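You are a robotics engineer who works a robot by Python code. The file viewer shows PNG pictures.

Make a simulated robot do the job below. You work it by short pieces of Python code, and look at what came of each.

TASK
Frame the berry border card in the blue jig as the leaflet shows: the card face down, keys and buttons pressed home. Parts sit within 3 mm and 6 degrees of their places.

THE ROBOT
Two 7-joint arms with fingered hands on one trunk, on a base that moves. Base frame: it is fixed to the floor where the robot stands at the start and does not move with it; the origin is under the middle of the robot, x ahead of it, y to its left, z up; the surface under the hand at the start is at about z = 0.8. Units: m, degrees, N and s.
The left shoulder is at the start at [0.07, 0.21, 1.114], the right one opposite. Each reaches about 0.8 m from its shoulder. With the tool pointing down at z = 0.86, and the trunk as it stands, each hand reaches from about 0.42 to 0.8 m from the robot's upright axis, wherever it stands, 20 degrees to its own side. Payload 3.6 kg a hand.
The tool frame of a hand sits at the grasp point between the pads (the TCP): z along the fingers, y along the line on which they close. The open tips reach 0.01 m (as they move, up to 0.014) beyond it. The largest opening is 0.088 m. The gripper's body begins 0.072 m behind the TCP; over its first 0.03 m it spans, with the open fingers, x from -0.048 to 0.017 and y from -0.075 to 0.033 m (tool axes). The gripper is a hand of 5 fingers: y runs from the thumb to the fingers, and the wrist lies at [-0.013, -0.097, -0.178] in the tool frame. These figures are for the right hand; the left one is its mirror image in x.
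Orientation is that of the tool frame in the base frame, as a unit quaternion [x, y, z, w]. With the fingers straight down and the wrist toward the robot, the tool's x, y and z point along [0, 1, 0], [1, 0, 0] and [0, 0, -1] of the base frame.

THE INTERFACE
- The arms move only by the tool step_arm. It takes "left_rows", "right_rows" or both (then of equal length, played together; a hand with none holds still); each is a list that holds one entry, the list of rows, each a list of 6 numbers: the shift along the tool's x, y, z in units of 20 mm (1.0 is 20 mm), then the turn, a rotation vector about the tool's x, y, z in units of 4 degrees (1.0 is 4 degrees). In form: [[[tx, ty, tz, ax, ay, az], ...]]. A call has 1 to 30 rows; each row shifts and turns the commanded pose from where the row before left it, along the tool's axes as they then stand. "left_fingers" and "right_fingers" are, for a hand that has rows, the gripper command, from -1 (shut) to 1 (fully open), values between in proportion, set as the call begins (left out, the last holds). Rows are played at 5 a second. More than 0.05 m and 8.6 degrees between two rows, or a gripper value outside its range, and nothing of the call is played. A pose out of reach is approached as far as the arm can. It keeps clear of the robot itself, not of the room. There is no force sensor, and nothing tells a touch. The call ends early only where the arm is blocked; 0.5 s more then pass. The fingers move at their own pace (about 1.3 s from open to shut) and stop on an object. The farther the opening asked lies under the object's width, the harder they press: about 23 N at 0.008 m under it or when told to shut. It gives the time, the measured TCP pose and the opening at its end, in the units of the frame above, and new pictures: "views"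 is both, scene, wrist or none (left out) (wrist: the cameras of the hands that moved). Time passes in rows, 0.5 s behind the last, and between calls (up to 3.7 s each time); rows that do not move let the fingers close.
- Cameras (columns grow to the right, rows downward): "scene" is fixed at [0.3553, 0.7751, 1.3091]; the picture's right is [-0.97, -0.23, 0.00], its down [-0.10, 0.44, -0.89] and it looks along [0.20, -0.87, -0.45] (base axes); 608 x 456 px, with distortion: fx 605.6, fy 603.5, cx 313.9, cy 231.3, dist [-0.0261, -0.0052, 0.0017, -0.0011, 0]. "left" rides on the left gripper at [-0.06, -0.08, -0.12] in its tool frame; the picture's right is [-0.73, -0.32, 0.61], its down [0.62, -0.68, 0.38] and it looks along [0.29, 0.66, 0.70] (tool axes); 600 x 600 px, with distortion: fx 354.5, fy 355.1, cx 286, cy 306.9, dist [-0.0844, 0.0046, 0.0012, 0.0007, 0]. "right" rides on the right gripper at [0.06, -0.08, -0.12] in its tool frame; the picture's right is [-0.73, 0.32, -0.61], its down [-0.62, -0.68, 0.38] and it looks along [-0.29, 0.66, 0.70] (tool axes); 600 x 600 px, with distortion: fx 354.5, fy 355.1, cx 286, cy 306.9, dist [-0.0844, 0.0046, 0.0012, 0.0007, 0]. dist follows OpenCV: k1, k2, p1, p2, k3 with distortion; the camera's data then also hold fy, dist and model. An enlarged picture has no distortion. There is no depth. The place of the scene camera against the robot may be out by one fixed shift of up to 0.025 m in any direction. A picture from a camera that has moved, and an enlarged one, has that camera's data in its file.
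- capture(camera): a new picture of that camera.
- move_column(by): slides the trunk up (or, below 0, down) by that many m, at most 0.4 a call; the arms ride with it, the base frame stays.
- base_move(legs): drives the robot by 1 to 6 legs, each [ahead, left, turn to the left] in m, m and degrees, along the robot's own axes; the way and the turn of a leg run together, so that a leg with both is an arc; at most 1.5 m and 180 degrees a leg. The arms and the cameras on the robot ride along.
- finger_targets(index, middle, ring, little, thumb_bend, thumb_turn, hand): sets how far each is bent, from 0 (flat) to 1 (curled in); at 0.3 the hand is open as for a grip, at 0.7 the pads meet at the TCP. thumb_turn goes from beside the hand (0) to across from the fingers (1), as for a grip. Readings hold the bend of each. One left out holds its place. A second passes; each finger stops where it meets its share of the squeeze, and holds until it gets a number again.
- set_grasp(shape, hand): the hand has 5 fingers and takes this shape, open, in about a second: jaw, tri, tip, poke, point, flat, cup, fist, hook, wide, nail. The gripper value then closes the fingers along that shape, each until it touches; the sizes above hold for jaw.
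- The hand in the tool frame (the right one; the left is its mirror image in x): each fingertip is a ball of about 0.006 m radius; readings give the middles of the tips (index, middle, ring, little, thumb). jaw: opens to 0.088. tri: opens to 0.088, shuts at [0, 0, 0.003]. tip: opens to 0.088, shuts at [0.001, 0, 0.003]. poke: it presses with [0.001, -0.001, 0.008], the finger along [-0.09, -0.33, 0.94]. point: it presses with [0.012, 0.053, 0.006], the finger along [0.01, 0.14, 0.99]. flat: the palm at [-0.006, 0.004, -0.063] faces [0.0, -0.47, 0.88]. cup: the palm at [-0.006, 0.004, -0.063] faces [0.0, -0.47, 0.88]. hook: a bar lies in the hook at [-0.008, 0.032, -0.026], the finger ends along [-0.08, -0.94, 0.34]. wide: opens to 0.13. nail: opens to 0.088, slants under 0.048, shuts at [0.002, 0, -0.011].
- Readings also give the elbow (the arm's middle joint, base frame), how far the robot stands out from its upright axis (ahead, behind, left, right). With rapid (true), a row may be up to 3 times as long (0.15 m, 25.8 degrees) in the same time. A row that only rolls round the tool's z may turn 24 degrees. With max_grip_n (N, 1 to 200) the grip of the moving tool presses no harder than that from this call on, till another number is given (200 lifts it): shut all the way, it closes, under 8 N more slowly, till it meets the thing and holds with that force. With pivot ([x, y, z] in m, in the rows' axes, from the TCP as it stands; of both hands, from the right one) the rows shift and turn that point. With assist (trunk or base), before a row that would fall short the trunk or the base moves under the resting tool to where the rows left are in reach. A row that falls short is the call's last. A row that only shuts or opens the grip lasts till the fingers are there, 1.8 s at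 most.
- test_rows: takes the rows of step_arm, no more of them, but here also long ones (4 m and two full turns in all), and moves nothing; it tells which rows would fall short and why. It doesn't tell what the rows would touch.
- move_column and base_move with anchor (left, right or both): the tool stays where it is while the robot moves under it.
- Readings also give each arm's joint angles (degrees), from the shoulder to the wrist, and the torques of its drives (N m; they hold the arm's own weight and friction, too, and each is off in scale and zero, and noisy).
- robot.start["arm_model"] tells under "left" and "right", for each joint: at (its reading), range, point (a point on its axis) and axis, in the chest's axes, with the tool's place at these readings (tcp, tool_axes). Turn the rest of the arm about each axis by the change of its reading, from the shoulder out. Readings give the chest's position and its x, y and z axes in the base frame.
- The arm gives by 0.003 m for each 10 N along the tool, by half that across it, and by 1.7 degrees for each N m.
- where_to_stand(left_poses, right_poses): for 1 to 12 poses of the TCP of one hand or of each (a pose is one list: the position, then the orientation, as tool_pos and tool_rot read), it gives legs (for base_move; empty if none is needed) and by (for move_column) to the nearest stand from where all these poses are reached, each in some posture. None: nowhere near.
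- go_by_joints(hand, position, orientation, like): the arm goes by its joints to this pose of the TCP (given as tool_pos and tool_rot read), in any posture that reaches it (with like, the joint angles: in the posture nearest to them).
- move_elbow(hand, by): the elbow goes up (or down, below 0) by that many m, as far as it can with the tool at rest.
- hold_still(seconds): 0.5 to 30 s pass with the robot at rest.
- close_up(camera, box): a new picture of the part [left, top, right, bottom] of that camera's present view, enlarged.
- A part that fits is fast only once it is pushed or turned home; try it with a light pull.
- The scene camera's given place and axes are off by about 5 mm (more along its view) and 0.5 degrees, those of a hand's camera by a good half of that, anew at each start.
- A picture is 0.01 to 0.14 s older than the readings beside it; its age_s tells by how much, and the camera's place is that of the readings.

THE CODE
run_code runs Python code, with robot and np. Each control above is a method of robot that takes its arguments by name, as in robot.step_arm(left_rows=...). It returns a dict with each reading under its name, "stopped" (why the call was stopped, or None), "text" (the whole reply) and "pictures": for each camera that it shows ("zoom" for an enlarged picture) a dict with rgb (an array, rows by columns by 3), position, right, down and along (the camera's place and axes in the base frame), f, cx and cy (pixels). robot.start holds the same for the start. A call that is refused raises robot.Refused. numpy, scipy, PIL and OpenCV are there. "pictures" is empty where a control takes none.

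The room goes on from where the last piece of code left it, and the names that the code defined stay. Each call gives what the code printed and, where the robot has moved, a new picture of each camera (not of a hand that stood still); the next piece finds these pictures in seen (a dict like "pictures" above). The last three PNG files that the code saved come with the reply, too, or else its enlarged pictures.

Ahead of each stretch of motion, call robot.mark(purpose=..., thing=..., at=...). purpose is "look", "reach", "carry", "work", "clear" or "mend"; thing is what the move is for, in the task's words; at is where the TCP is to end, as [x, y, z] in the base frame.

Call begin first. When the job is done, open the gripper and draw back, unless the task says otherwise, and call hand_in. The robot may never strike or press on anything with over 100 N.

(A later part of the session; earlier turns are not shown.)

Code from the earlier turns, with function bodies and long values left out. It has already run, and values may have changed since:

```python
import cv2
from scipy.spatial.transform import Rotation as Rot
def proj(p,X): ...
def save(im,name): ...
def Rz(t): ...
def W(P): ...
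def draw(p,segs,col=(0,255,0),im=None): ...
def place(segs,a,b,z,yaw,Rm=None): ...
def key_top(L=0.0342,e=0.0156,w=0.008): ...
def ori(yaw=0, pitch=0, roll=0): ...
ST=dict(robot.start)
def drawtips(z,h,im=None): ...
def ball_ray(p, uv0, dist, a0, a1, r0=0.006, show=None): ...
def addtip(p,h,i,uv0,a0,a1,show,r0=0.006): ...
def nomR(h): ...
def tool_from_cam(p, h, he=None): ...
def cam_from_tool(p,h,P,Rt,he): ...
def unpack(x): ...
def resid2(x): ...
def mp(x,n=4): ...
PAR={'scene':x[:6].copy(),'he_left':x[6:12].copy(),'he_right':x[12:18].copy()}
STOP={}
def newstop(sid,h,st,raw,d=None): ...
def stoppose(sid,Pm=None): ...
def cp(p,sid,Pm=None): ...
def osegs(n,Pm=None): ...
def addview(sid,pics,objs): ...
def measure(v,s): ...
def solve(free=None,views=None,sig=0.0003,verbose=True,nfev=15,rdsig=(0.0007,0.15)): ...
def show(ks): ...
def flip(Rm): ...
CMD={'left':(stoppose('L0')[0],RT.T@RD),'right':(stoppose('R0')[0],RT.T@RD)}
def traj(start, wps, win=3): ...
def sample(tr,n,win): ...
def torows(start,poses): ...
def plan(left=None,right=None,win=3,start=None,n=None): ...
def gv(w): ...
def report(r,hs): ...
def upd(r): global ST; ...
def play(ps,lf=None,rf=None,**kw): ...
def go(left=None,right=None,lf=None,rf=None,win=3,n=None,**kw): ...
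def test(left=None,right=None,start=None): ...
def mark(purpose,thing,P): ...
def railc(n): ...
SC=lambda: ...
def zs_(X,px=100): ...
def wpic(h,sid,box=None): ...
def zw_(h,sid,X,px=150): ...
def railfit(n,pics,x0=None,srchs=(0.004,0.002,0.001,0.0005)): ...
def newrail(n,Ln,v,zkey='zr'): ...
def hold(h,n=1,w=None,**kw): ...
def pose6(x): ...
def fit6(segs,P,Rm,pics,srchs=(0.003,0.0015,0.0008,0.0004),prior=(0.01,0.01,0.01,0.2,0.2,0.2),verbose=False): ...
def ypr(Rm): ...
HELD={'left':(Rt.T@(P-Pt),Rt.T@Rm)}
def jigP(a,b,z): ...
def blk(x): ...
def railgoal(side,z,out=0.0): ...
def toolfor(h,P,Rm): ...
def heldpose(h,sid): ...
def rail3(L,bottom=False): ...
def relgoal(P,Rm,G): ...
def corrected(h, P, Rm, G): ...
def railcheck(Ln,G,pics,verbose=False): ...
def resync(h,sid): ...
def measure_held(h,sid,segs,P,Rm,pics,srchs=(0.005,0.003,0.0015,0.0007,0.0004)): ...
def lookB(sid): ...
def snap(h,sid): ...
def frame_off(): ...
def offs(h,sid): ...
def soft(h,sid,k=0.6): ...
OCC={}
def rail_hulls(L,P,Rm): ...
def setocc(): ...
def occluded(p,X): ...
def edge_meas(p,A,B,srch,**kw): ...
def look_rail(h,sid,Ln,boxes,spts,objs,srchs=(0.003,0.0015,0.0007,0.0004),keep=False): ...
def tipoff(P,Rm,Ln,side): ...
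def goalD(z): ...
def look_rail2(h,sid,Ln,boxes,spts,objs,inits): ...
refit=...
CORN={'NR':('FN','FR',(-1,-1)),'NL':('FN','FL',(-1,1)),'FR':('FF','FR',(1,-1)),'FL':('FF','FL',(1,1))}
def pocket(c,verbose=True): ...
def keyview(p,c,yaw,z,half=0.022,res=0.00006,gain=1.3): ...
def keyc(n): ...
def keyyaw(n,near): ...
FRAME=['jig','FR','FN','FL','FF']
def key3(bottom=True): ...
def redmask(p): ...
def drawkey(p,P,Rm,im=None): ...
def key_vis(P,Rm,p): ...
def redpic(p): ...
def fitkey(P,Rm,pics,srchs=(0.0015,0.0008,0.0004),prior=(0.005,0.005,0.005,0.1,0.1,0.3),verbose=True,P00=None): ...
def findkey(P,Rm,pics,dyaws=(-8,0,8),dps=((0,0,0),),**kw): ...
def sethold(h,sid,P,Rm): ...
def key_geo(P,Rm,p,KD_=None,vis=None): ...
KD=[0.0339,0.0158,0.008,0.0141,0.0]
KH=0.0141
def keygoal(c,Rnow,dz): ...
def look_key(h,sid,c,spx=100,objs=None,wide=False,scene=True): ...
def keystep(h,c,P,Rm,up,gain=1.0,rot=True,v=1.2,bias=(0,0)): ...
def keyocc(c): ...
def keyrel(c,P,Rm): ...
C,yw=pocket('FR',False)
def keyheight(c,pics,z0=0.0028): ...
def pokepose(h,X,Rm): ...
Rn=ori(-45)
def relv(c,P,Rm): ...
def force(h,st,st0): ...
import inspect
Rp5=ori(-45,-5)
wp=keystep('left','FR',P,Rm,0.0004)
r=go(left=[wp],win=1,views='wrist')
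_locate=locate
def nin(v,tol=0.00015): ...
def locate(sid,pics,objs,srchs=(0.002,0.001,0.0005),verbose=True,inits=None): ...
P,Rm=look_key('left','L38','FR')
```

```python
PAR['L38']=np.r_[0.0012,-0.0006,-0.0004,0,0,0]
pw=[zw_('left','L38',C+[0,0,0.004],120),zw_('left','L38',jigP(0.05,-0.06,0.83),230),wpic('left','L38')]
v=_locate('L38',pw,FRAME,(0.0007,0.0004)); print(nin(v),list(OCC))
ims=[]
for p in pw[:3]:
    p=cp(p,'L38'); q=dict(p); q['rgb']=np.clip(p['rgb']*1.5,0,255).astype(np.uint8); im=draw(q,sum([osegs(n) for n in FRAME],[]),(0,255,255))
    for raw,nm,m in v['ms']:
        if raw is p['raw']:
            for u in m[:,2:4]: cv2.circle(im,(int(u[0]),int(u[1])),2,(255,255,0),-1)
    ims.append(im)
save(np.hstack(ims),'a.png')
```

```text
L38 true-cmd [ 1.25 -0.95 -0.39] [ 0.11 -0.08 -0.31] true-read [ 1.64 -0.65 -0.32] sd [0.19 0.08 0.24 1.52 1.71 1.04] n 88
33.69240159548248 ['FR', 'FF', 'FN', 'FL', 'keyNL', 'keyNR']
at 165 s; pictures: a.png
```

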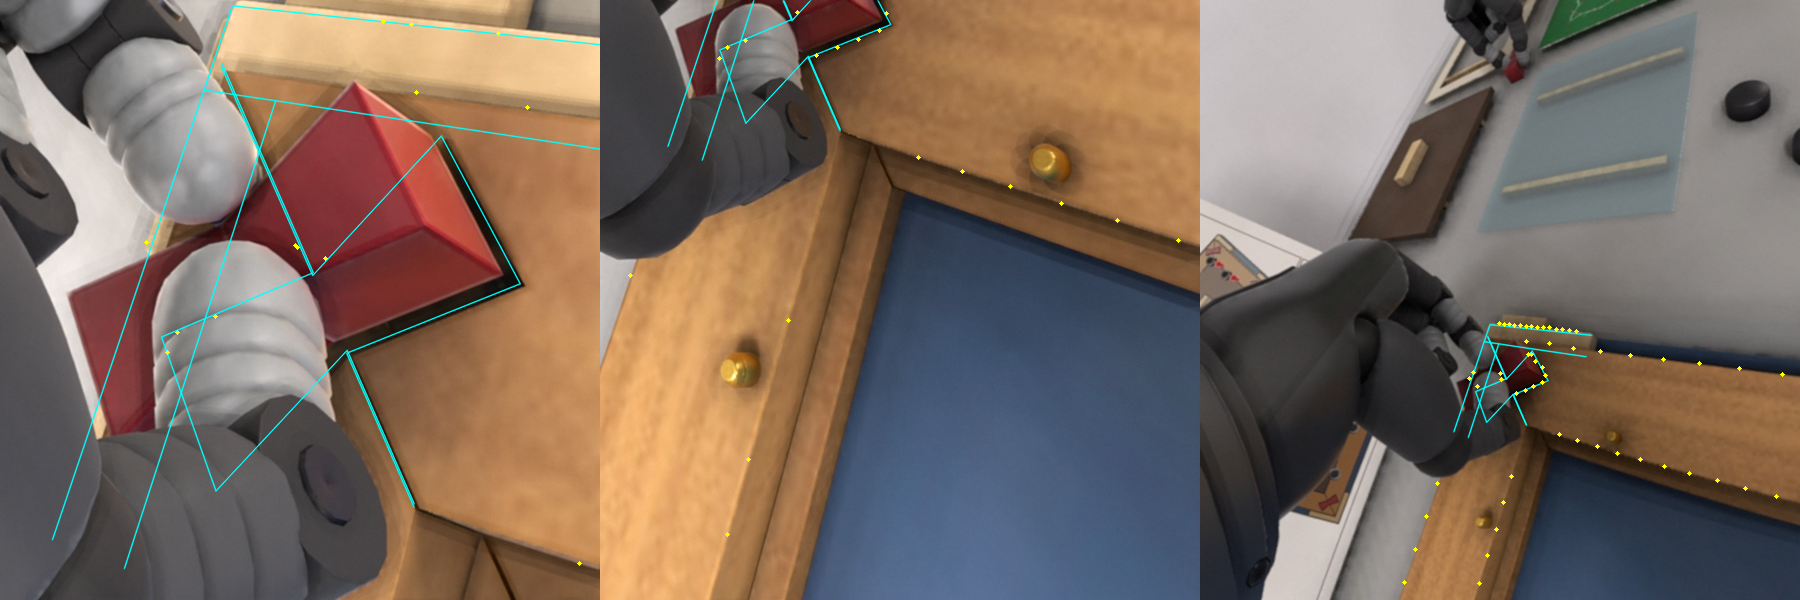

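```python
PAR['L38'][:3]+=[0.0002,0,0]
z=zs_(C+[0,0,0.008],60); pw0=cp(pw[0],'L38')
P,Rm=findkey(np.array([0.5735,0.067,0.8492]),Rz(np.radians(44.6)),[pw0,z],dyaws=(0,),prior=(0.004,0.004,0.004,0.05,0.05,0.1)); sethold('left','L38',P,Rm)
G=keygoal('FR',Rm,0); print(np.round(G[1].T@(P+Rm@np.array([0,0,-KH])-C)*1000,2),ypr(G[1].T@Rm))
st=sum([osegs(n) for n in CORN['FR'][:2]],[])
save(np.hstack([draw(pw0,st,(0,255,255),drawkey(pw0,P,Rm))[:454],draw(z,st,(0,255,255),drawkey(z,P,Rm))[:454]]),'a.png')
```

```text
key scores [92]
left held [573.66  66.5  849.38] [45.21  0.59  0.06] in tool [-0.99 -2.88 -5.79]
[ 0.28 -0.54  0.63] [0.01 0.59 0.06]
at 165 s; pictures: a.png
```

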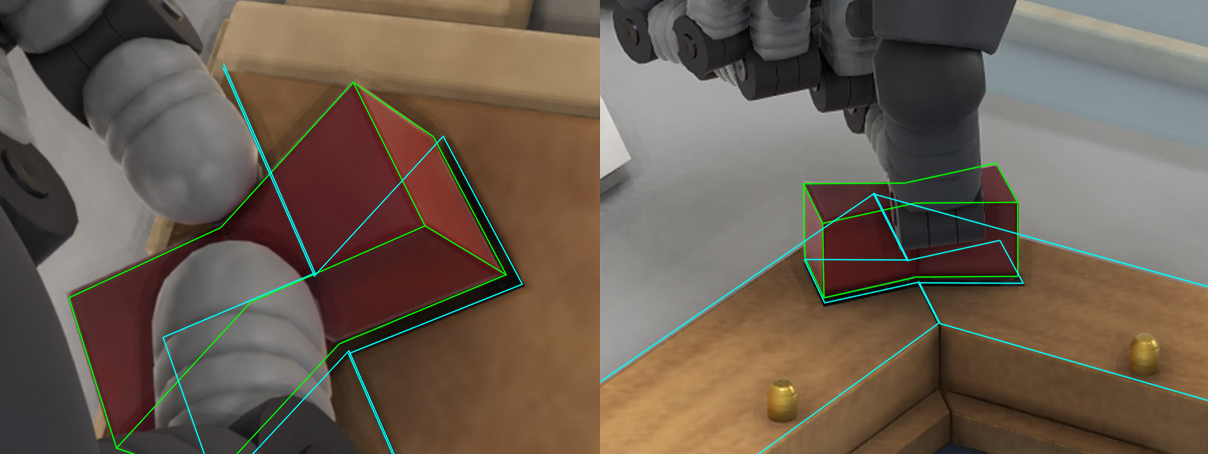

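```python
def _em(p,A,B,srch,n=None,trim=0.12,minstr=1.5,pol=None):
    L=np.linalg.norm(B-A); H,Wd=p['rgb'].shape[:2]
    if n is None:
        tr=min(trim,0.003/L); ts=np.linspace(tr,1-tr,int(np.clip(L/0.0015,3,160))); X=A+(B-A)*ts[:,None]; uv=proj(p,W(X))
        ok=(uv[:,0]>8)&(uv[:,0]<Wd-8)&(uv[:,1]>8)&(uv[:,1]<H-8)&((W(X)-p['position'])@np.array(p['along'])>0.02); ts=ts[ok]; uv=uv[ok]
        if len(ts)==0: return []
        m=int(np.clip(np.linalg.norm(uv[-1]-uv[0])/14,3,20))
        if len(ts)>m: ts=ts[np.round(np.linspace(0,len(ts)-1,m)).astype(int)]
    else: ts=np.linspace(trim,1-trim,n)
    X=A+(B-A)*ts[:,None]
    uv=proj(p,W(X)); uv2=proj(p,W(X+(B-A)*1e-3))
    if 'flt' not in p: p['flt']=cv2.GaussianBlur(p['rgb'].astype(np.float32),(0,0),0.8)
    out=[]
    for t,x,u,u2 in zip(ts,X,uv,uv2):
        mpp=abs((W(x)-p['position'])@np.array(p['along']))/p['f']; s=max(2.0,srch/mpp)
        if not(s+6<u[0]<Wd-s-6 and s+6<u[1]<H-s-6): continue
        d=u2-u; d/=np.linalg.norm(d)+1e-12; nr=np.array([-d[1],d[0]])
        o=np.arange(-s-2,s+2.01,0.5); al=np.linspace(-3,3,5)
        pts=(u+o[:,None,None]*nr+al[None,:,None]*d).astype(np.float32)
        pr=cv2.remap(p['flt'],pts[...,0],pts[...,1],cv2.INTER_LINEAR).mean(1)
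        gr=np.gradient(pr,0.5,axis=0); g=np.linalg.norm(gr,axis=1)
        if pol is not None: g=np.maximum(0,gr@pol*np.sign(1))
        wg=g*np.exp(-0.5*(o/(s*0.9))**2); wg[:3]=0; wg[-3:]=0
        i=int(np.argmax(wg))
        if g[i]<minstr or i<4 or i>len(o)-5: continue
        den=g[i-1]-2*g[i]+g[i+1]; off=o[i]+(0.25*(g[i-1]-g[i+1])/den if den<-1e-9 else 0)
        out.append((t,u+nr*np.clip(off,o[i]-1,o[i]+1),nr,mpp))
    return out
wp=keystep('left','FR',P,Rm,0.0001,rot=False); 
r=go(left=[wp,(wp[0]-[0,0,0.0045],wp[1],1.5)],win=1,views='wrist')
newstop('L39','left',ST,r['pictures']['left'])
P,Rm=look_key('left','L39','FR',spx=60)
```

```text
left cmd [574.2  66.  838.9] d [ 0.6  1.  -0.5] dr [ 0.09  0.1  -0.06] w 3.4 q [ 65   0 -88  52  83 -40 -17]
L39 scores [50, 61, 33, 63] true-cmd [ 1.47  0.32 -1.28] [0.11 0.14 0.11] true-read [ 0.87 -0.73 -0.74]
key scores [64]
left held [572.55  67.94 844.38] [45.06  0.72  1.13] in tool [-1.43 -3.28 -6.68]
bottom centre in pocket axes (long,across,up) [ 0.48  1.53 -4.37] ypr [-0.14  0.72  1.13]
at 166 s; pictures: scene, left, a.png
```

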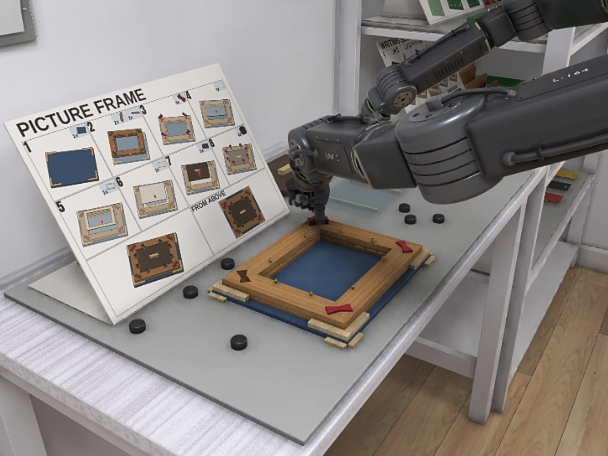

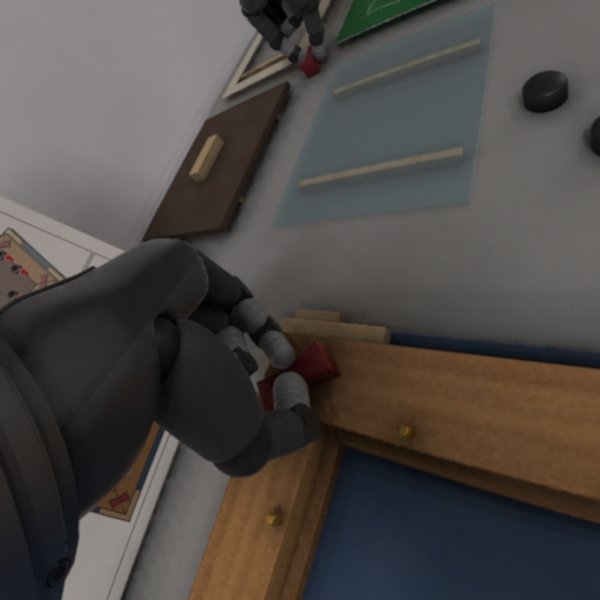

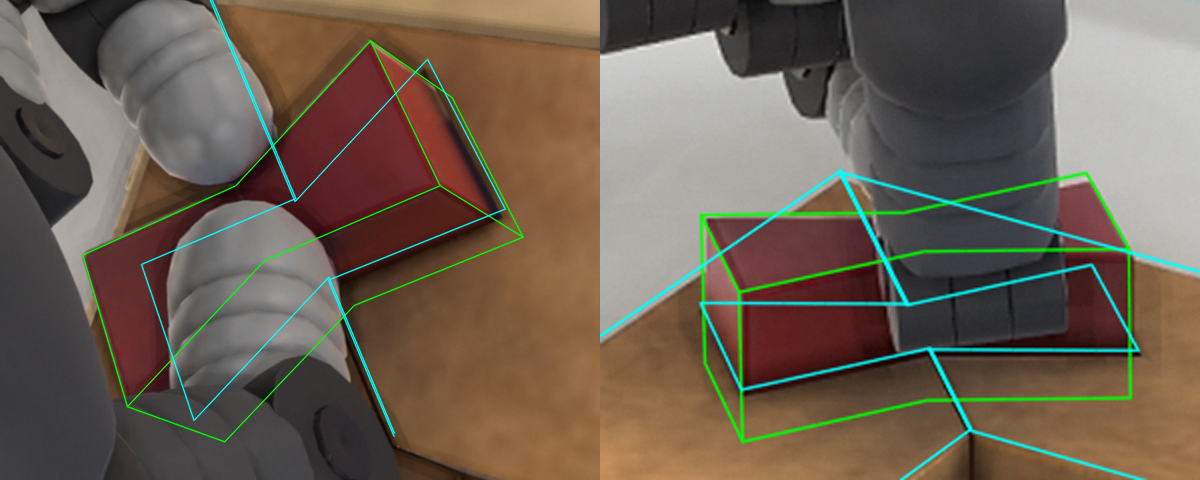

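```python
P0,R0=CMD['left']
mark('mend','far-right key',[0.574,0.068,0.8375])
r=go(left=[(P0-[0,0,0.002],R0,2)],win=1)
r=hold('left',2,0.014,max_grip_n=200)
z=zs_(C+[0,0,0.004],60); save(z['rgb'],'a.png')
def presspath(c,Rm,off=(0.001,0.0014),dz=0.016,up=0.853):
    Cc=pocket(c,False)[0]; xy=Cc[:2]+np.array(off)
    return [(np.r_[xy,up],Rm,35),(np.r_[xy,0.836],Rm,8),(np.r_[xy,0.8303-dz],Rm,6)]
for c in ('NR','NL','FL'): print(c,pocket(c)[0])
test(left=presspath('FR',Rp5,up=0.838)+[([0.574,0.068,0.86],Rp5)]+presspath('NR',Rp5)+[([0.41,0.068,0.86],Rp5)]+presspath('NL',Rp5))
```

```text
left cmd [574.2  66.  836.9] d [-0.8  0.5  0.5] dr [-0.01  0.03 -0.28] w 3.4 q [ 65   0 -88  51  83 -39 -17]
left cmd [574.2  66.  836.9] d [-0.8  0.9  0.3] dr [ 0.15 -0.   -0.28] w 13.7 q [ 65   0 -88  51  83 -39 -17]
NR [410.69  66.04 834.65] shear -0.60 gap 0.88
NR [0.4107 0.066  0.8346]
NL [409.42 271.89 834.65] shear 0.12 gap 0.02
NL [0.4094 0.2719 0.8346]
FL [571.7  272.17 834.65] shear -0.83 gap 0.85
FL [0.5717 0.2722 0.8346]
every row is in reach
left fingertips at the last pose, as now bent (base frame): [[0.482, 0.11, 0.823], [0.484, 0.126, 0.854], [0.495, 0.134, 0.861], [0.503, 0.139, 0.867], [0.47, 0.134, 0.827]]
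at 167 s; pictures: scene, left, a.png
```

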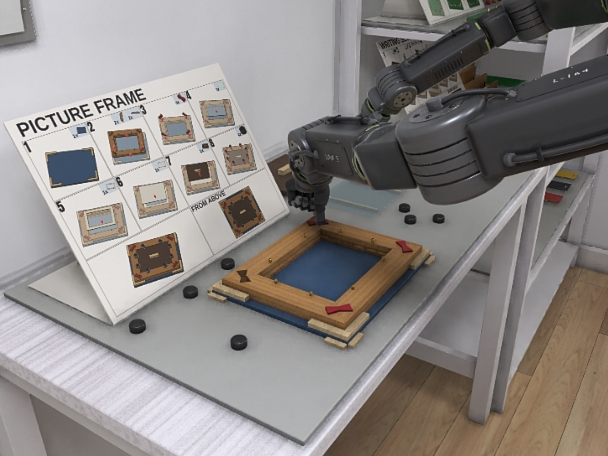

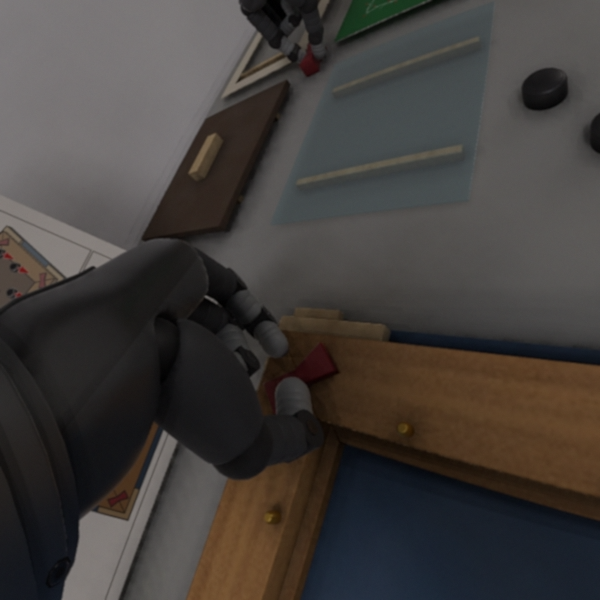

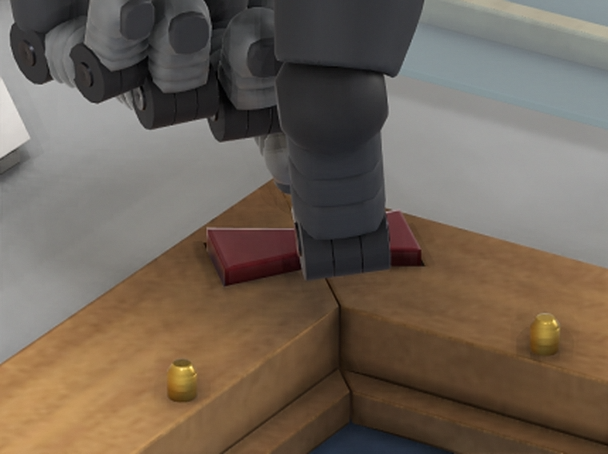

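```python
mark('work','far-right key',[0.574,0.068,0.830])
r=go(left=[([0.5740,0.0680,0.8372],Rp5,3)],lf=0.0,win=1,n=3); st0=dict(ST)
r=go(left=[([0.5740,0.0680,0.8300],Rp5,4),([0.5740,0.0680,0.8140],Rp5,6)],win=1); print(force('left',ST,st0)[0])
zA=zs_(C+[0,0,0.004],60)
CN=pocket('NR',False)[0]; hv=np.r_[CN[:2]+[0.001,0.0014],0.840]
mark('reach','near-right key',hv)
r=go(left=[([0.5740,0.0680,0.845],Rp5,12),([0.56,0.068,0.862],Rp5,25),(hv+[0.01,0,0.02],Rp5,40),(hv,Rp5,10)],win=2,views='wrist')
newstop('L40','left',ST,r['pictures']['left'])
z2=zw_('left','L40',CN+[0,0,0.003],130); zB=zs_(C+[0,0,0.004],60)
save(np.hstack([zA['rgb'],zB['rgb'],cv2.resize(z2['rgb'],(456,456))]),'a.png')
```

```text
left cmd [574.   68.  837.2] d [-0.3  0.5  0.6] dr [ 0.15 -0.14 -0.13] w 0.1 q [ 67  -3 -91  49  80 -44 -14]
left cmd [574.  68. 814.] d [ 0.4 -0.1 17. ] dr [-0.53 -0.56 -0.12] w 1.1 q [ 66  -5 -89  44  81 -43 -19]
[ 1.7322  1.3099 32.1366]
left cmd [411.7  67.4 840. ] d [-0.7  1.  -0.8] dr [ 0.21 -0.23 -0.13] w 0.0 q [  67   20 -101  102   48  -48   30]
Traceback (most recent call last):
  File "code113", line 10, in <module>
    save(np.hstack([zA['rgb'],zB['rgb'],cv2.resize(z2['rgb'],(456,456))]),'a.png')
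         ~~~~~~~~~^^^^^^^^^^^^^^^^^^^^^^^^^^^^^^^^^^^^^^^^^^^^^^^^^^^^^^^
ValueError: all the input array dimensions except for the concatenation axis must match exactly, but along dimension 0, the array at index 0 has size 454 and the array at index 2 has size 456
at 174 s; pictures: scene, left, 607_zoom.png, 609_zoom.png, 610_zoom.png
```

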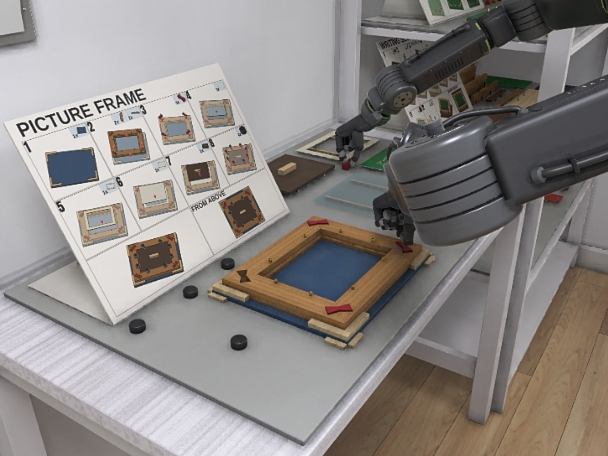

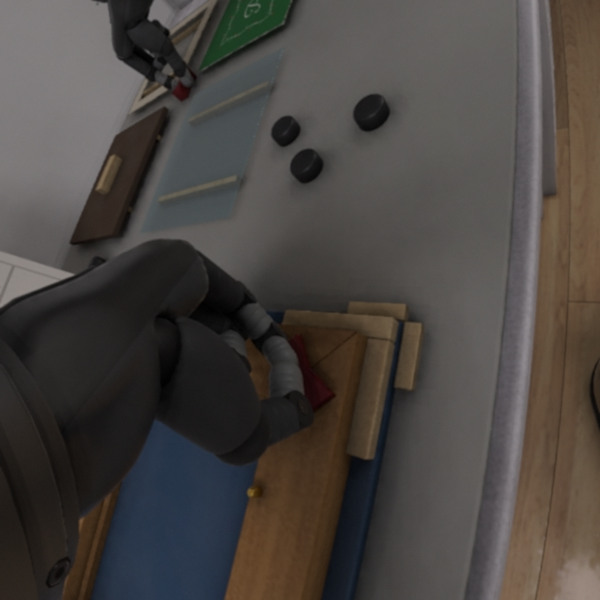

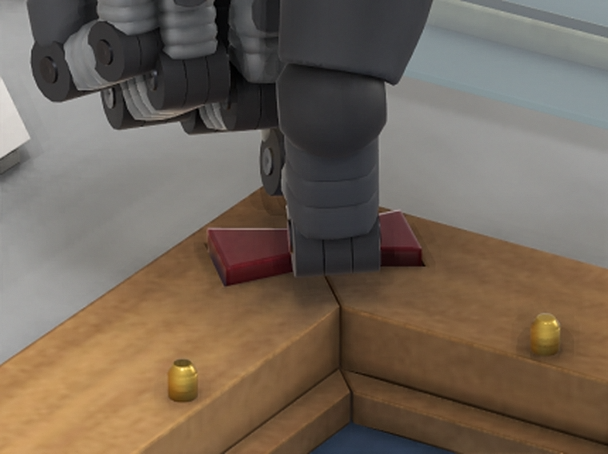

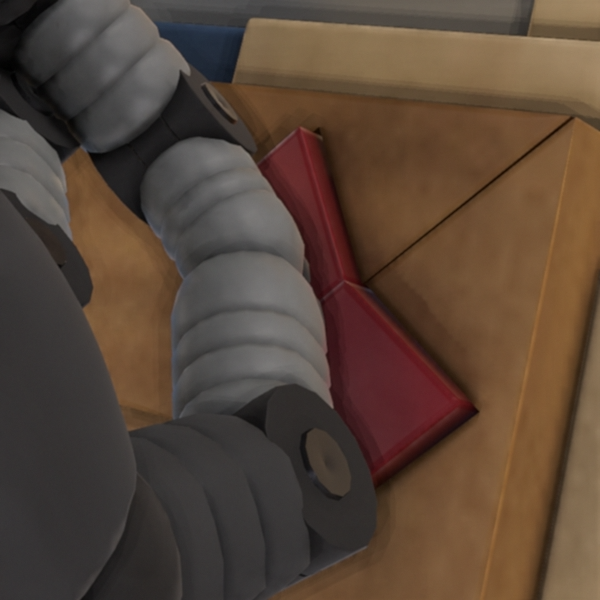

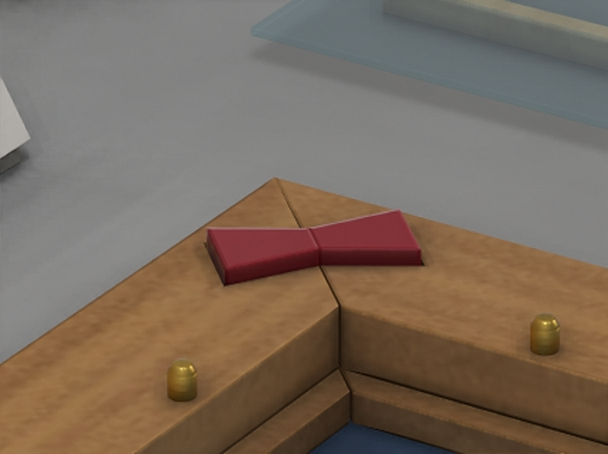

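```python
def hcat(ims,h=450):
    return np.hstack([cv2.resize(i,(int(round(i.shape[1]*h/i.shape[0])),h),interpolation=cv2.INTER_AREA if i.shape[0]>h else cv2.INTER_CUBIC) for i in ims])
zB=zs_(C+[0,0,0.002],40); CL=pocket('NL',False)[0]; zL=zs_(CL+[0,0,0.002],40)
x=keyheight('FR',[zB],0.0035); x2=keyheight('NL',[zL])
ims=[]
for p,c,xx in ((zB,'FR',x),(zL,'NL',x2)):
    ims.append(draw(p,sum([osegs(n) for n in CORN[c][:2]],[]),(0,255,255),draw(p,place(key_top(*KD[:3]),*xx[:4]),(0,255,0))))
save(np.vstack([hcat([zB['rgb'],zL['rgb']]),hcat(ims)]),'a.png')
```

```text
FR proud 2.20 off [-0.14 -0.06]
NL proud 3.05 off [-0.09 -0.05]
at 174 s; pictures: a.png
```

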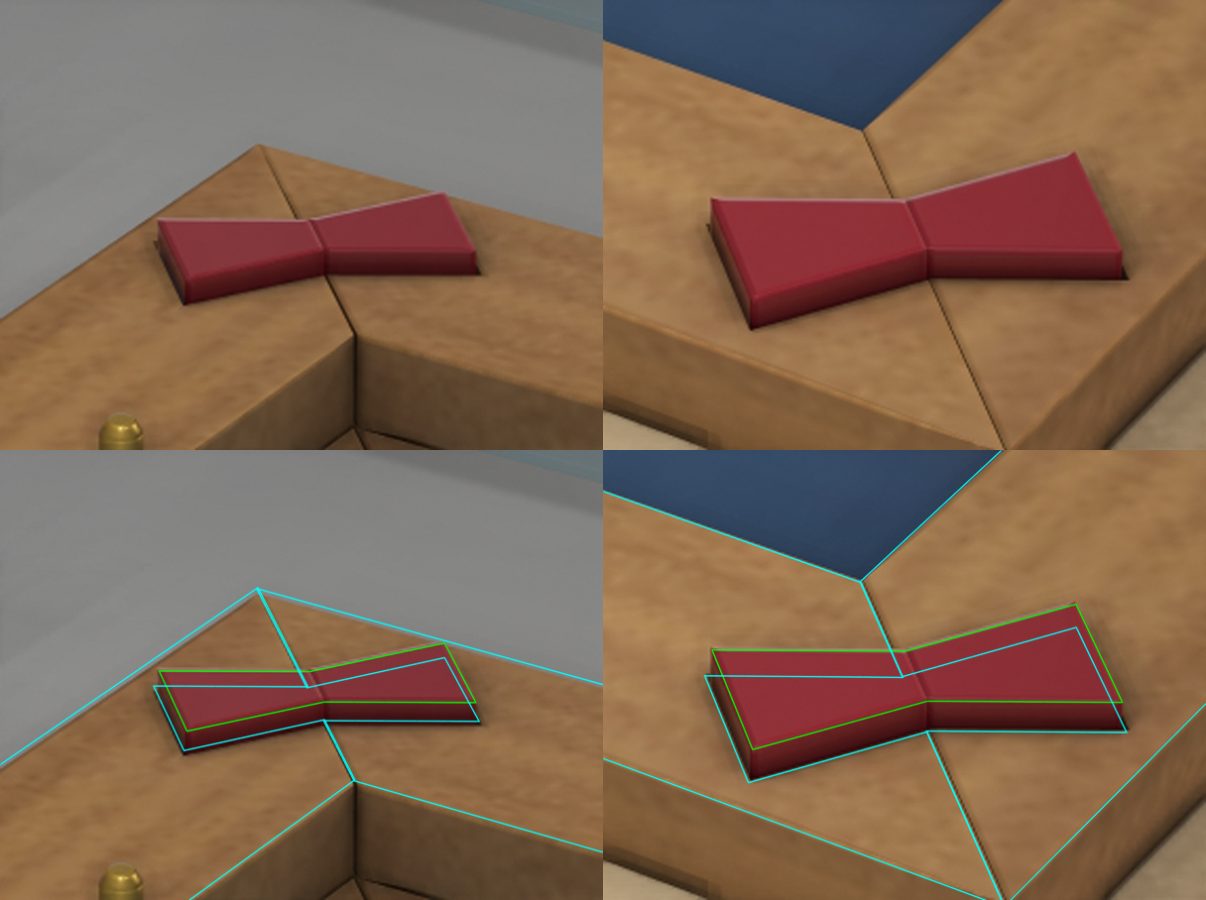

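```python
mark('work','near-right key',np.r_[hv[:2],0.830]); st0=dict(ST)
r=go(left=[(np.r_[hv[:2],0.8300],Rp5,5),(np.r_[hv[:2],0.8150],Rp5,6)],win=1,views='wrist'); print(force('left',ST,st0)[0])
newstop('L41','left',ST,r['pictures']['left']); z1=zw_('left','L41',CN+[0,0,0.003],130)
hv2=np.r_[CL[:2]+[0.001,0.0014],0.840]
mark('work','near-left key',np.r_[hv2[:2],0.830])
r=go(left=[(np.r_[hv[:2],0.845],Rp5,12),(hv+[0,0.012,0.024],Rp5,25),(hv2+[0,-0.012,0.022],Rp5,40),(hv2,Rp5,10)],win=2,views='wrist'); st0=dict(ST)
newstop('L42','left',ST,r['pictures']['left']); z2=zw_('left','L42',CL+[0,0,0.003],130); z3=zs_(CL+[0,0,0.004],70)
save(hcat([z1['rgb'],z2['rgb'],z3['rgb']]),'a.png')
```

```text
left cmd [411.7  67.4 815. ] d [ 2.2 -1.4 16.8] dr [-0.77 -0.84 -0.26] w 0.8 q [  66   19 -102  100   48  -46   30]
[ 3.0564 -0.1041 35.6584]
left cmd [410.4 273.3 840. ] d [-0.7  1.6  0.3] dr [ 0.15 -0.14 -0.13] w 0.1 q [  74   47 -105  100   78  -34   -9]
at 178 s; pictures: scene, left, a.png
```

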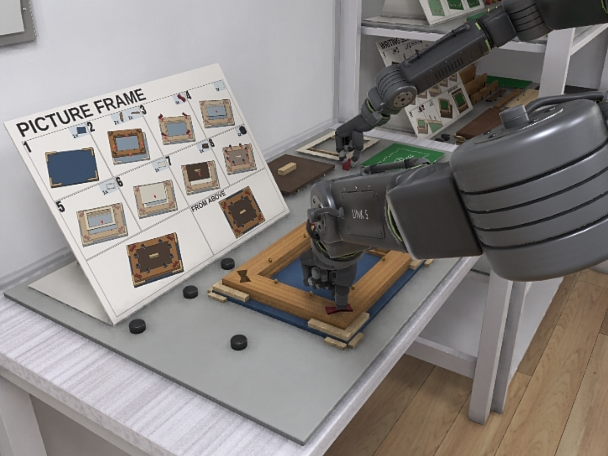

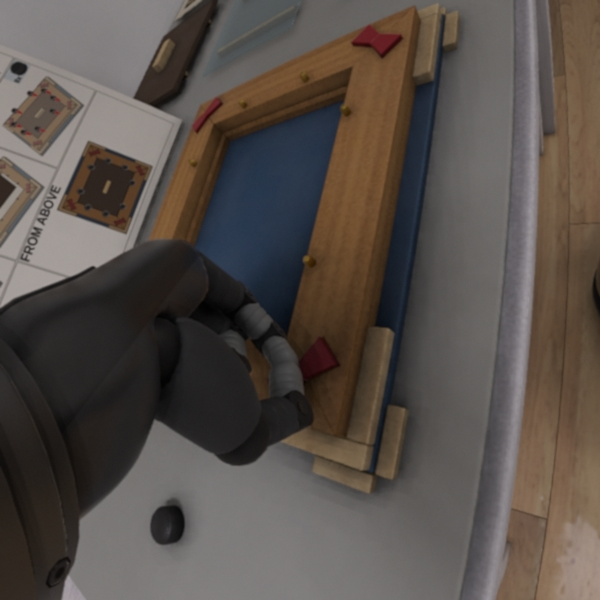

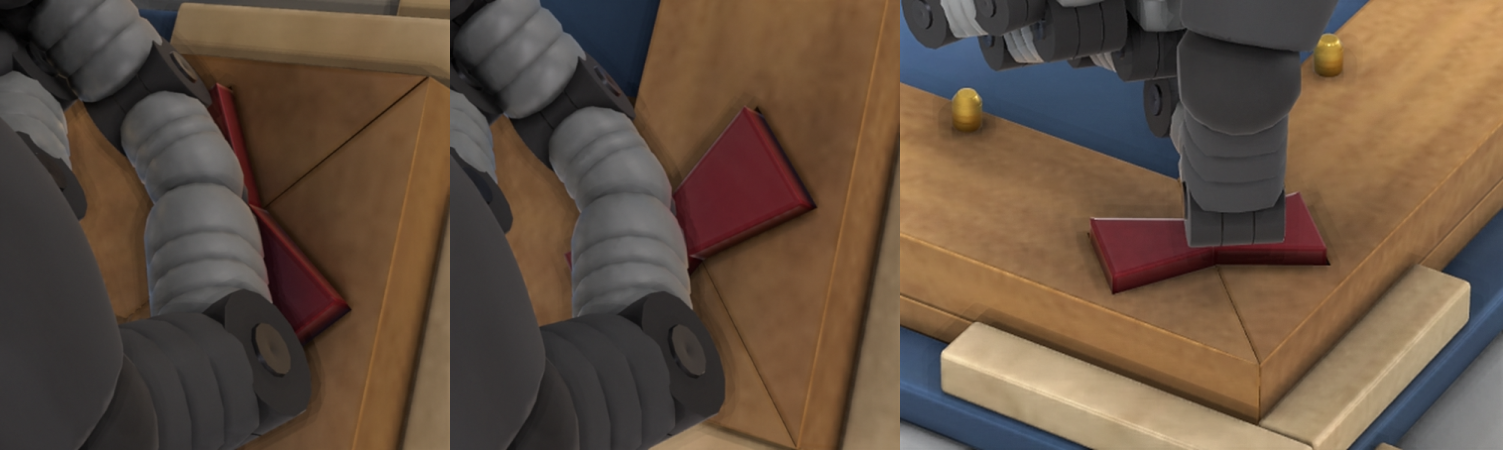

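```python
hv2[:2]+=[0.0003,-0.0006]
r=go(left=[(np.r_[hv2[:2],0.8300],Rp5,5),(np.r_[hv2[:2],0.8155],Rp5,6)],win=1); print(force('left',ST,st0)[0])
z3=zs_(CL+[0,0,0.004],70); save(z3['rgb'],'a.png')
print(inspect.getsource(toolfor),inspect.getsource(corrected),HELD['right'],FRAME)
Pk,Rk=heldpose('right','R27'); print(Pk,ypr(Rk))
Gk=keygoal('FL',Rz(np.radians(45))@Rk,0.0045); Pt,Rt=toolfor('right',*Gk); print(Gk[0],ypr(Gk[1]),Pt,ypr(Rt), np.degrees(np.arctan2(Rt[1,1],Rt[0,1])))
```

```text
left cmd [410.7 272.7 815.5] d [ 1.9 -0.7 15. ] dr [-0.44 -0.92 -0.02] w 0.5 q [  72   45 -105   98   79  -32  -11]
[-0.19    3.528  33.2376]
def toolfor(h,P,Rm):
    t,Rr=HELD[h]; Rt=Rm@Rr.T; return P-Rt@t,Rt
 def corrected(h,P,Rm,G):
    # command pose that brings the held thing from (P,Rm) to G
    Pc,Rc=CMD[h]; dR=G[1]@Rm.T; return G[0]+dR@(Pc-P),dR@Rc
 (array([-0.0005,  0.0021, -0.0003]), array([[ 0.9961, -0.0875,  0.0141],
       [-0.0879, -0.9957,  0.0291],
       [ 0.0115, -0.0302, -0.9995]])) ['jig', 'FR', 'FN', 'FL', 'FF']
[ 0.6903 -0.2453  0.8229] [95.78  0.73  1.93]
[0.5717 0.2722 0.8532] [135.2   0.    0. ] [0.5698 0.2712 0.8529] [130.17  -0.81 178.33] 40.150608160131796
at 180 s; pictures: scene, left, a.png
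```

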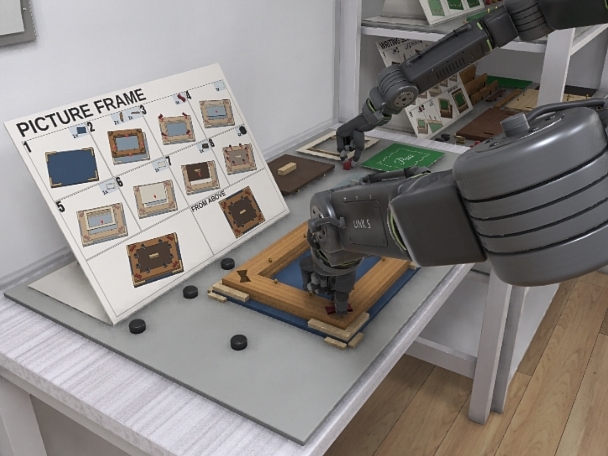

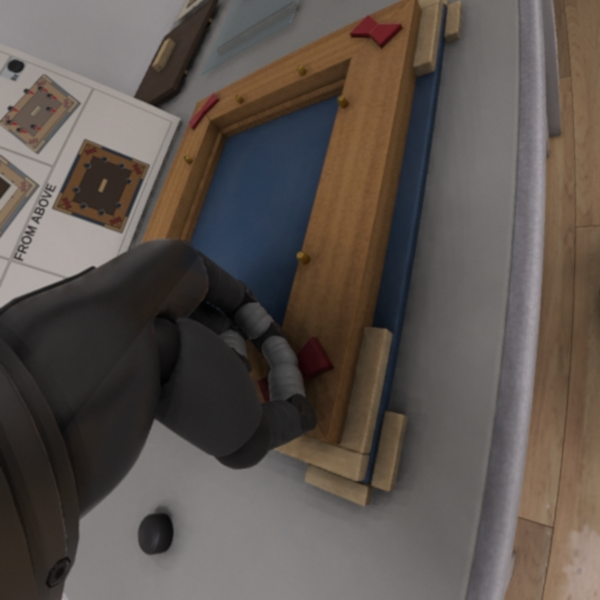

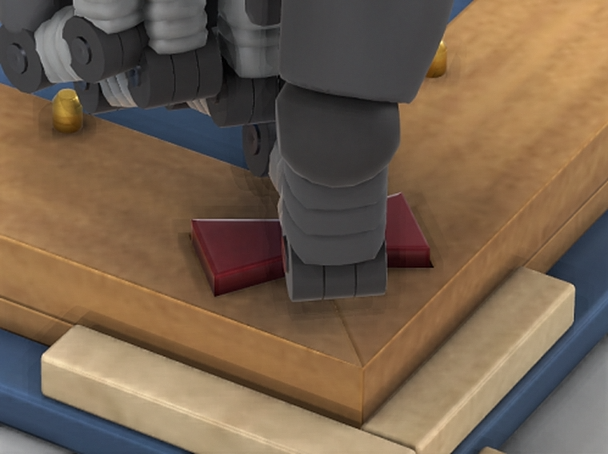

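```python
P0,R0=CMD['right']; Rmid=ori(25)
Lw=[(np.r_[hv2[:2],0.85],Rp5,15),([0.42,0.31,0.93],ori(-35),40),([0.45,0.42,1.07],ori(-20),40)]
Rw=[(P0+[0,0,0.02],R0,10),([0.675,-0.20,0.895],ori(3),35),([0.59,0.14,0.905],ori(33),45),(Pt+[0,-0.01,0.03],Rt,35),(Pt+[0,0,0.002],Rt,10)]
test(left=Lw,right=Rw)
mark('carry','fourth key',Pt)
r=go(left=Lw,right=Rw,views='both')
newstop('R28','right',ST,r['pictures']['right'])
sp=[zs_(pocket(c,False)[0],110) for c in ('FL','FR','NL','NR')]
f0={n:PAR[n].copy() for n in FRAME[1:]}
refit(FRAME[1:],sp); print({n:np.round((PAR[n]-f0[n])*1000,2) for n in f0})
for c in CORN: pocket(c)
P,Rm=look_key('right','R28','FL',spx=70,wide=True)
```

```text
every row is in reach
left fingertips at the last pose, as now bent (base frame): [[0.561, 0.245, 1.082], [0.565, 0.255, 1.119], [0.573, 0.267, 1.125], [0.579, 0.275, 1.13], [0.556, 0.251, 1.083]]
right fingertips at the last pose, as now bent (base frame): [[0.634, 0.073, 0.85], [0.626, 0.061, 0.898], [0.628, 0.046, 0.903], [0.631, 0.037, 0.908], [0.618, 0.066, 0.85]]
left cmd [ 450.  420. 1070.] d [-0.3 -0.3 -0.2] dr [-0.24 -0.08  0.28] w 0.0 q [ 94  62 -91  98  94 -55  -3]
right cmd [569.8 271.2 854.9] d [-0.9 -0.1 -1. ] dr [-0.49 -0.05  0.06] w 3.4 q [ 71   3 -98  57  47 -44  54]
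{'FR': array([-0.02,  0.43,  3.92]), 'FN': array([ 0.06, -0.32,  0.29]), 'FL': array([-0.02, -0.08,  1.82]), 'FF': array([-0.35,  0.37, -1.85])}
NR [410.68  65.94 834.65] shear -0.77 gap 0.44
NL [409.44 271.62 834.65] shear 0.19 gap 0.04
FR [572.64  67.16 834.65] shear -0.15 gap 0.71
FL [571.63 272.41 834.65] shear -0.94 gap 0.48
R28 scores [156, 66, 155, 155] true-cmd [-0.86 -0.45 -1.93] [-0.47 -0.01  0.13] true-read [ 0.06 -0.34 -0.89]
key scores [73, 72, 73, 72, 67, 73, 72, 71, 73]
right held [570.28 271.26 853.9 ] [133.13  -0.22   2.18] in tool [-0.44  1.38 -0.86]
bottom centre in pocket axes (long,across,up) [0.22 2.3  5.17] ypr [-2.07 -0.22  2.18]
at 185 s; pictures: scene, right, left, a.png
```

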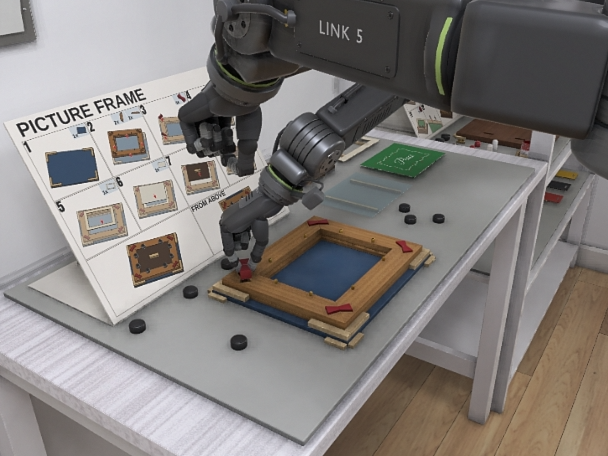

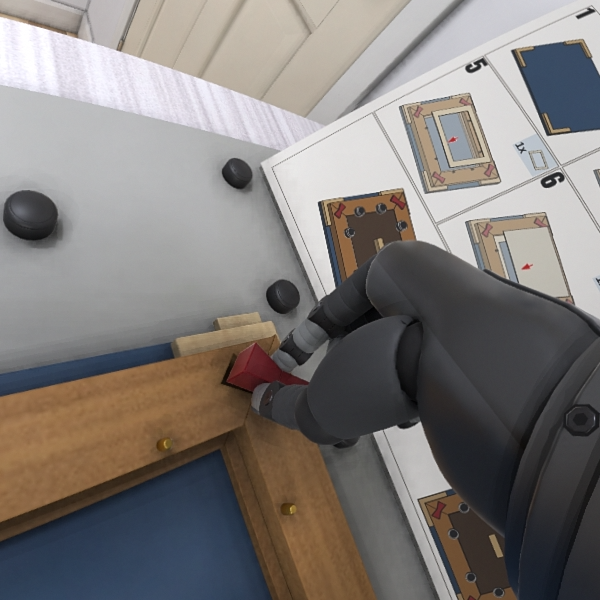

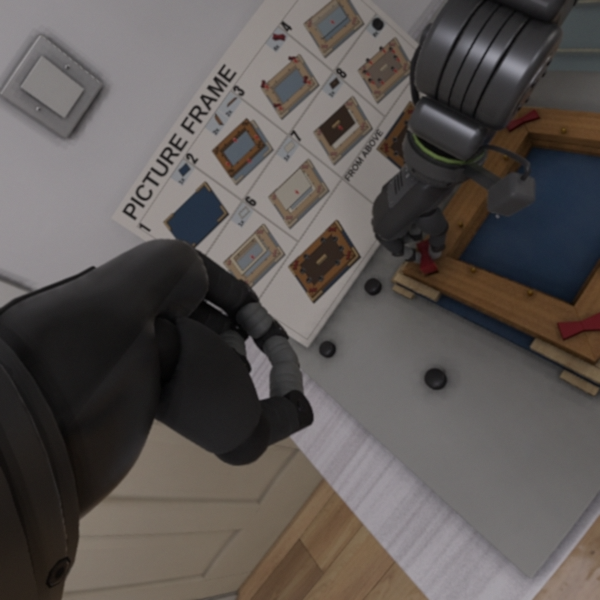

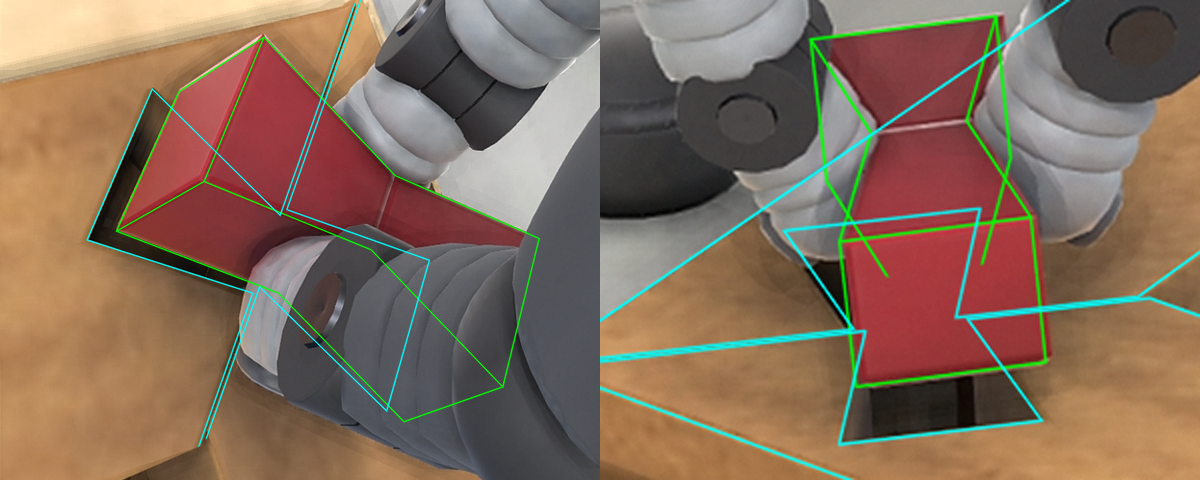

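```python
def keymove(h,c,P,Rm,xyz,roll=0,pitch=0,v=1.5,w=3,rot=True):
    Cc,yw=pocket(c,False); G=keygoal(c,Rm,0); Pc,Rc=CMD[h]
    Rg=G[1]@Rot.from_euler('xy',[roll,pitch],degrees=True).as_matrix()
    pb=P+Rm@np.array([0,0,-KH]); dR=Rg@Rm.T if rot else np.eye(3)
    return (Cc+G[1]@(np.array(xyz)/1000)+dR@(Pc-pb),dR@Rc,v,w)
wp=keymove('right','FL',P,Rm,(0,-0.9,2.0),roll=-8,v=2)
test(right=[wp])
mark('carry','fourth key',wp[0])
r=go(right=[wp],win=1,views='wrist')
newstop('R29','right',ST,r['pictures']['right'])
P,Rm=look_key('right','R29','FL',spx=70)
```

```text
every row is in reach
right fingertips at the last pose, as now bent (base frame): [[0.635, 0.073, 0.848], [0.62, 0.057, 0.894], [0.622, 0.043, 0.899], [0.624, 0.033, 0.903], [0.619, 0.066, 0.846]]
right cmd [570.3 271.4 851.6] d [-1.   0.3 -1.4] dr [-0.11 -0.23  0.03] w 3.4 q [ 69   8 -99  65  27 -38  69]
R29 scores [88, 90, 55, 75] true-cmd [-1.33 -0.53 -1.53] [-0.03 -0.14  0.15] true-read [-0.34 -0.84 -0.17]
key scores [68]
right held [569.09 271.27 852.03] [134.2   -0.06  -7.86] in tool [ 0.22  0.75 -1.88]
bottom centre in pocket axes (long,across,up) [0.97 0.67 3.41] ypr [-1.   -0.06 -7.86]
at 187 s; pictures: scene, right, a.png
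```

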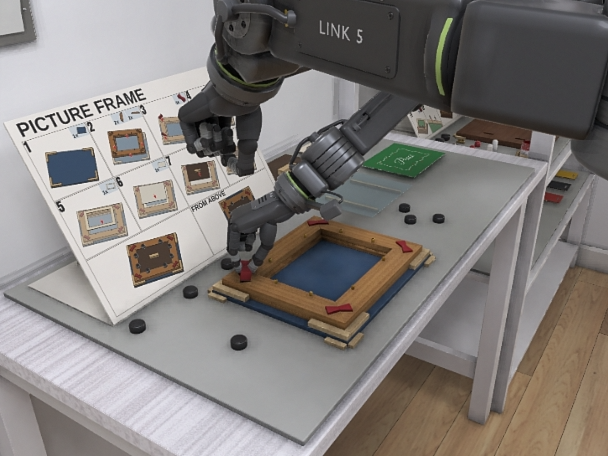

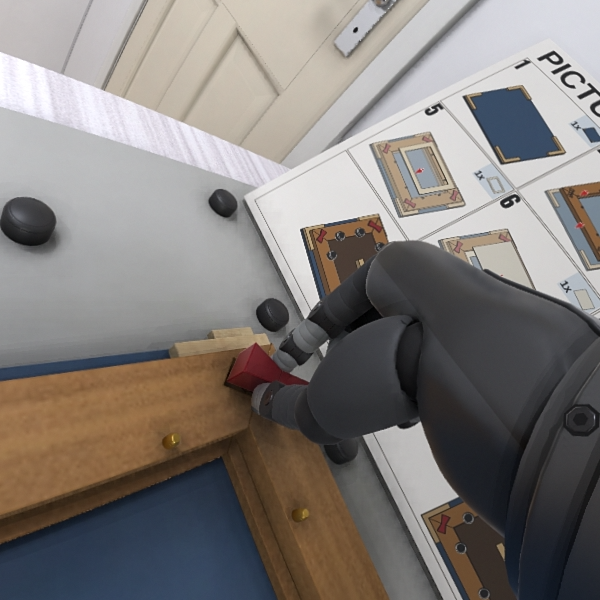

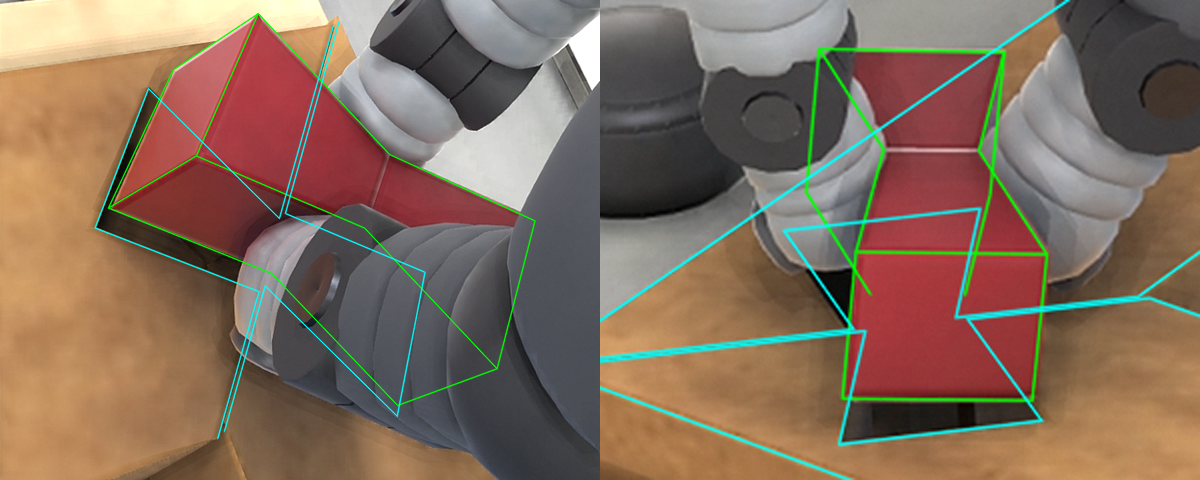

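```python
wp=keymove('right','FL',P,Rm,(0,-1.1,1.5),roll=-8,v=1.2)
r=go(right=[wp],win=1,views='wrist')
newstop('R30','right',ST,r['pictures']['right'])
P,Rm=look_key('right','R30','FL',spx=70)
```

```text
right cmd [572.2 272.  849.6] d [ 0.6 -0.3 -2.5] dr [-0.3   0.09  0.02] w 3.4 q [  69    8 -100   64   29  -37   67]
R30 scores [92, 90, 91, 87] true-cmd [-1.05 -0.4  -2.01] [-0.2   0.13  0.2 ] true-read [-1.64 -0.1   0.53]
key scores [69]
right held [571.11 271.85 849.8 ] [135.65   0.18  -8.29] in tool [ 0.27  0.57 -2.09]
bottom centre in pocket axes (long,across,up) [-0.05 -1.27  1.2 ] ypr [ 0.46  0.18 -8.29]
at 188 s; pictures: scene, a.png
```

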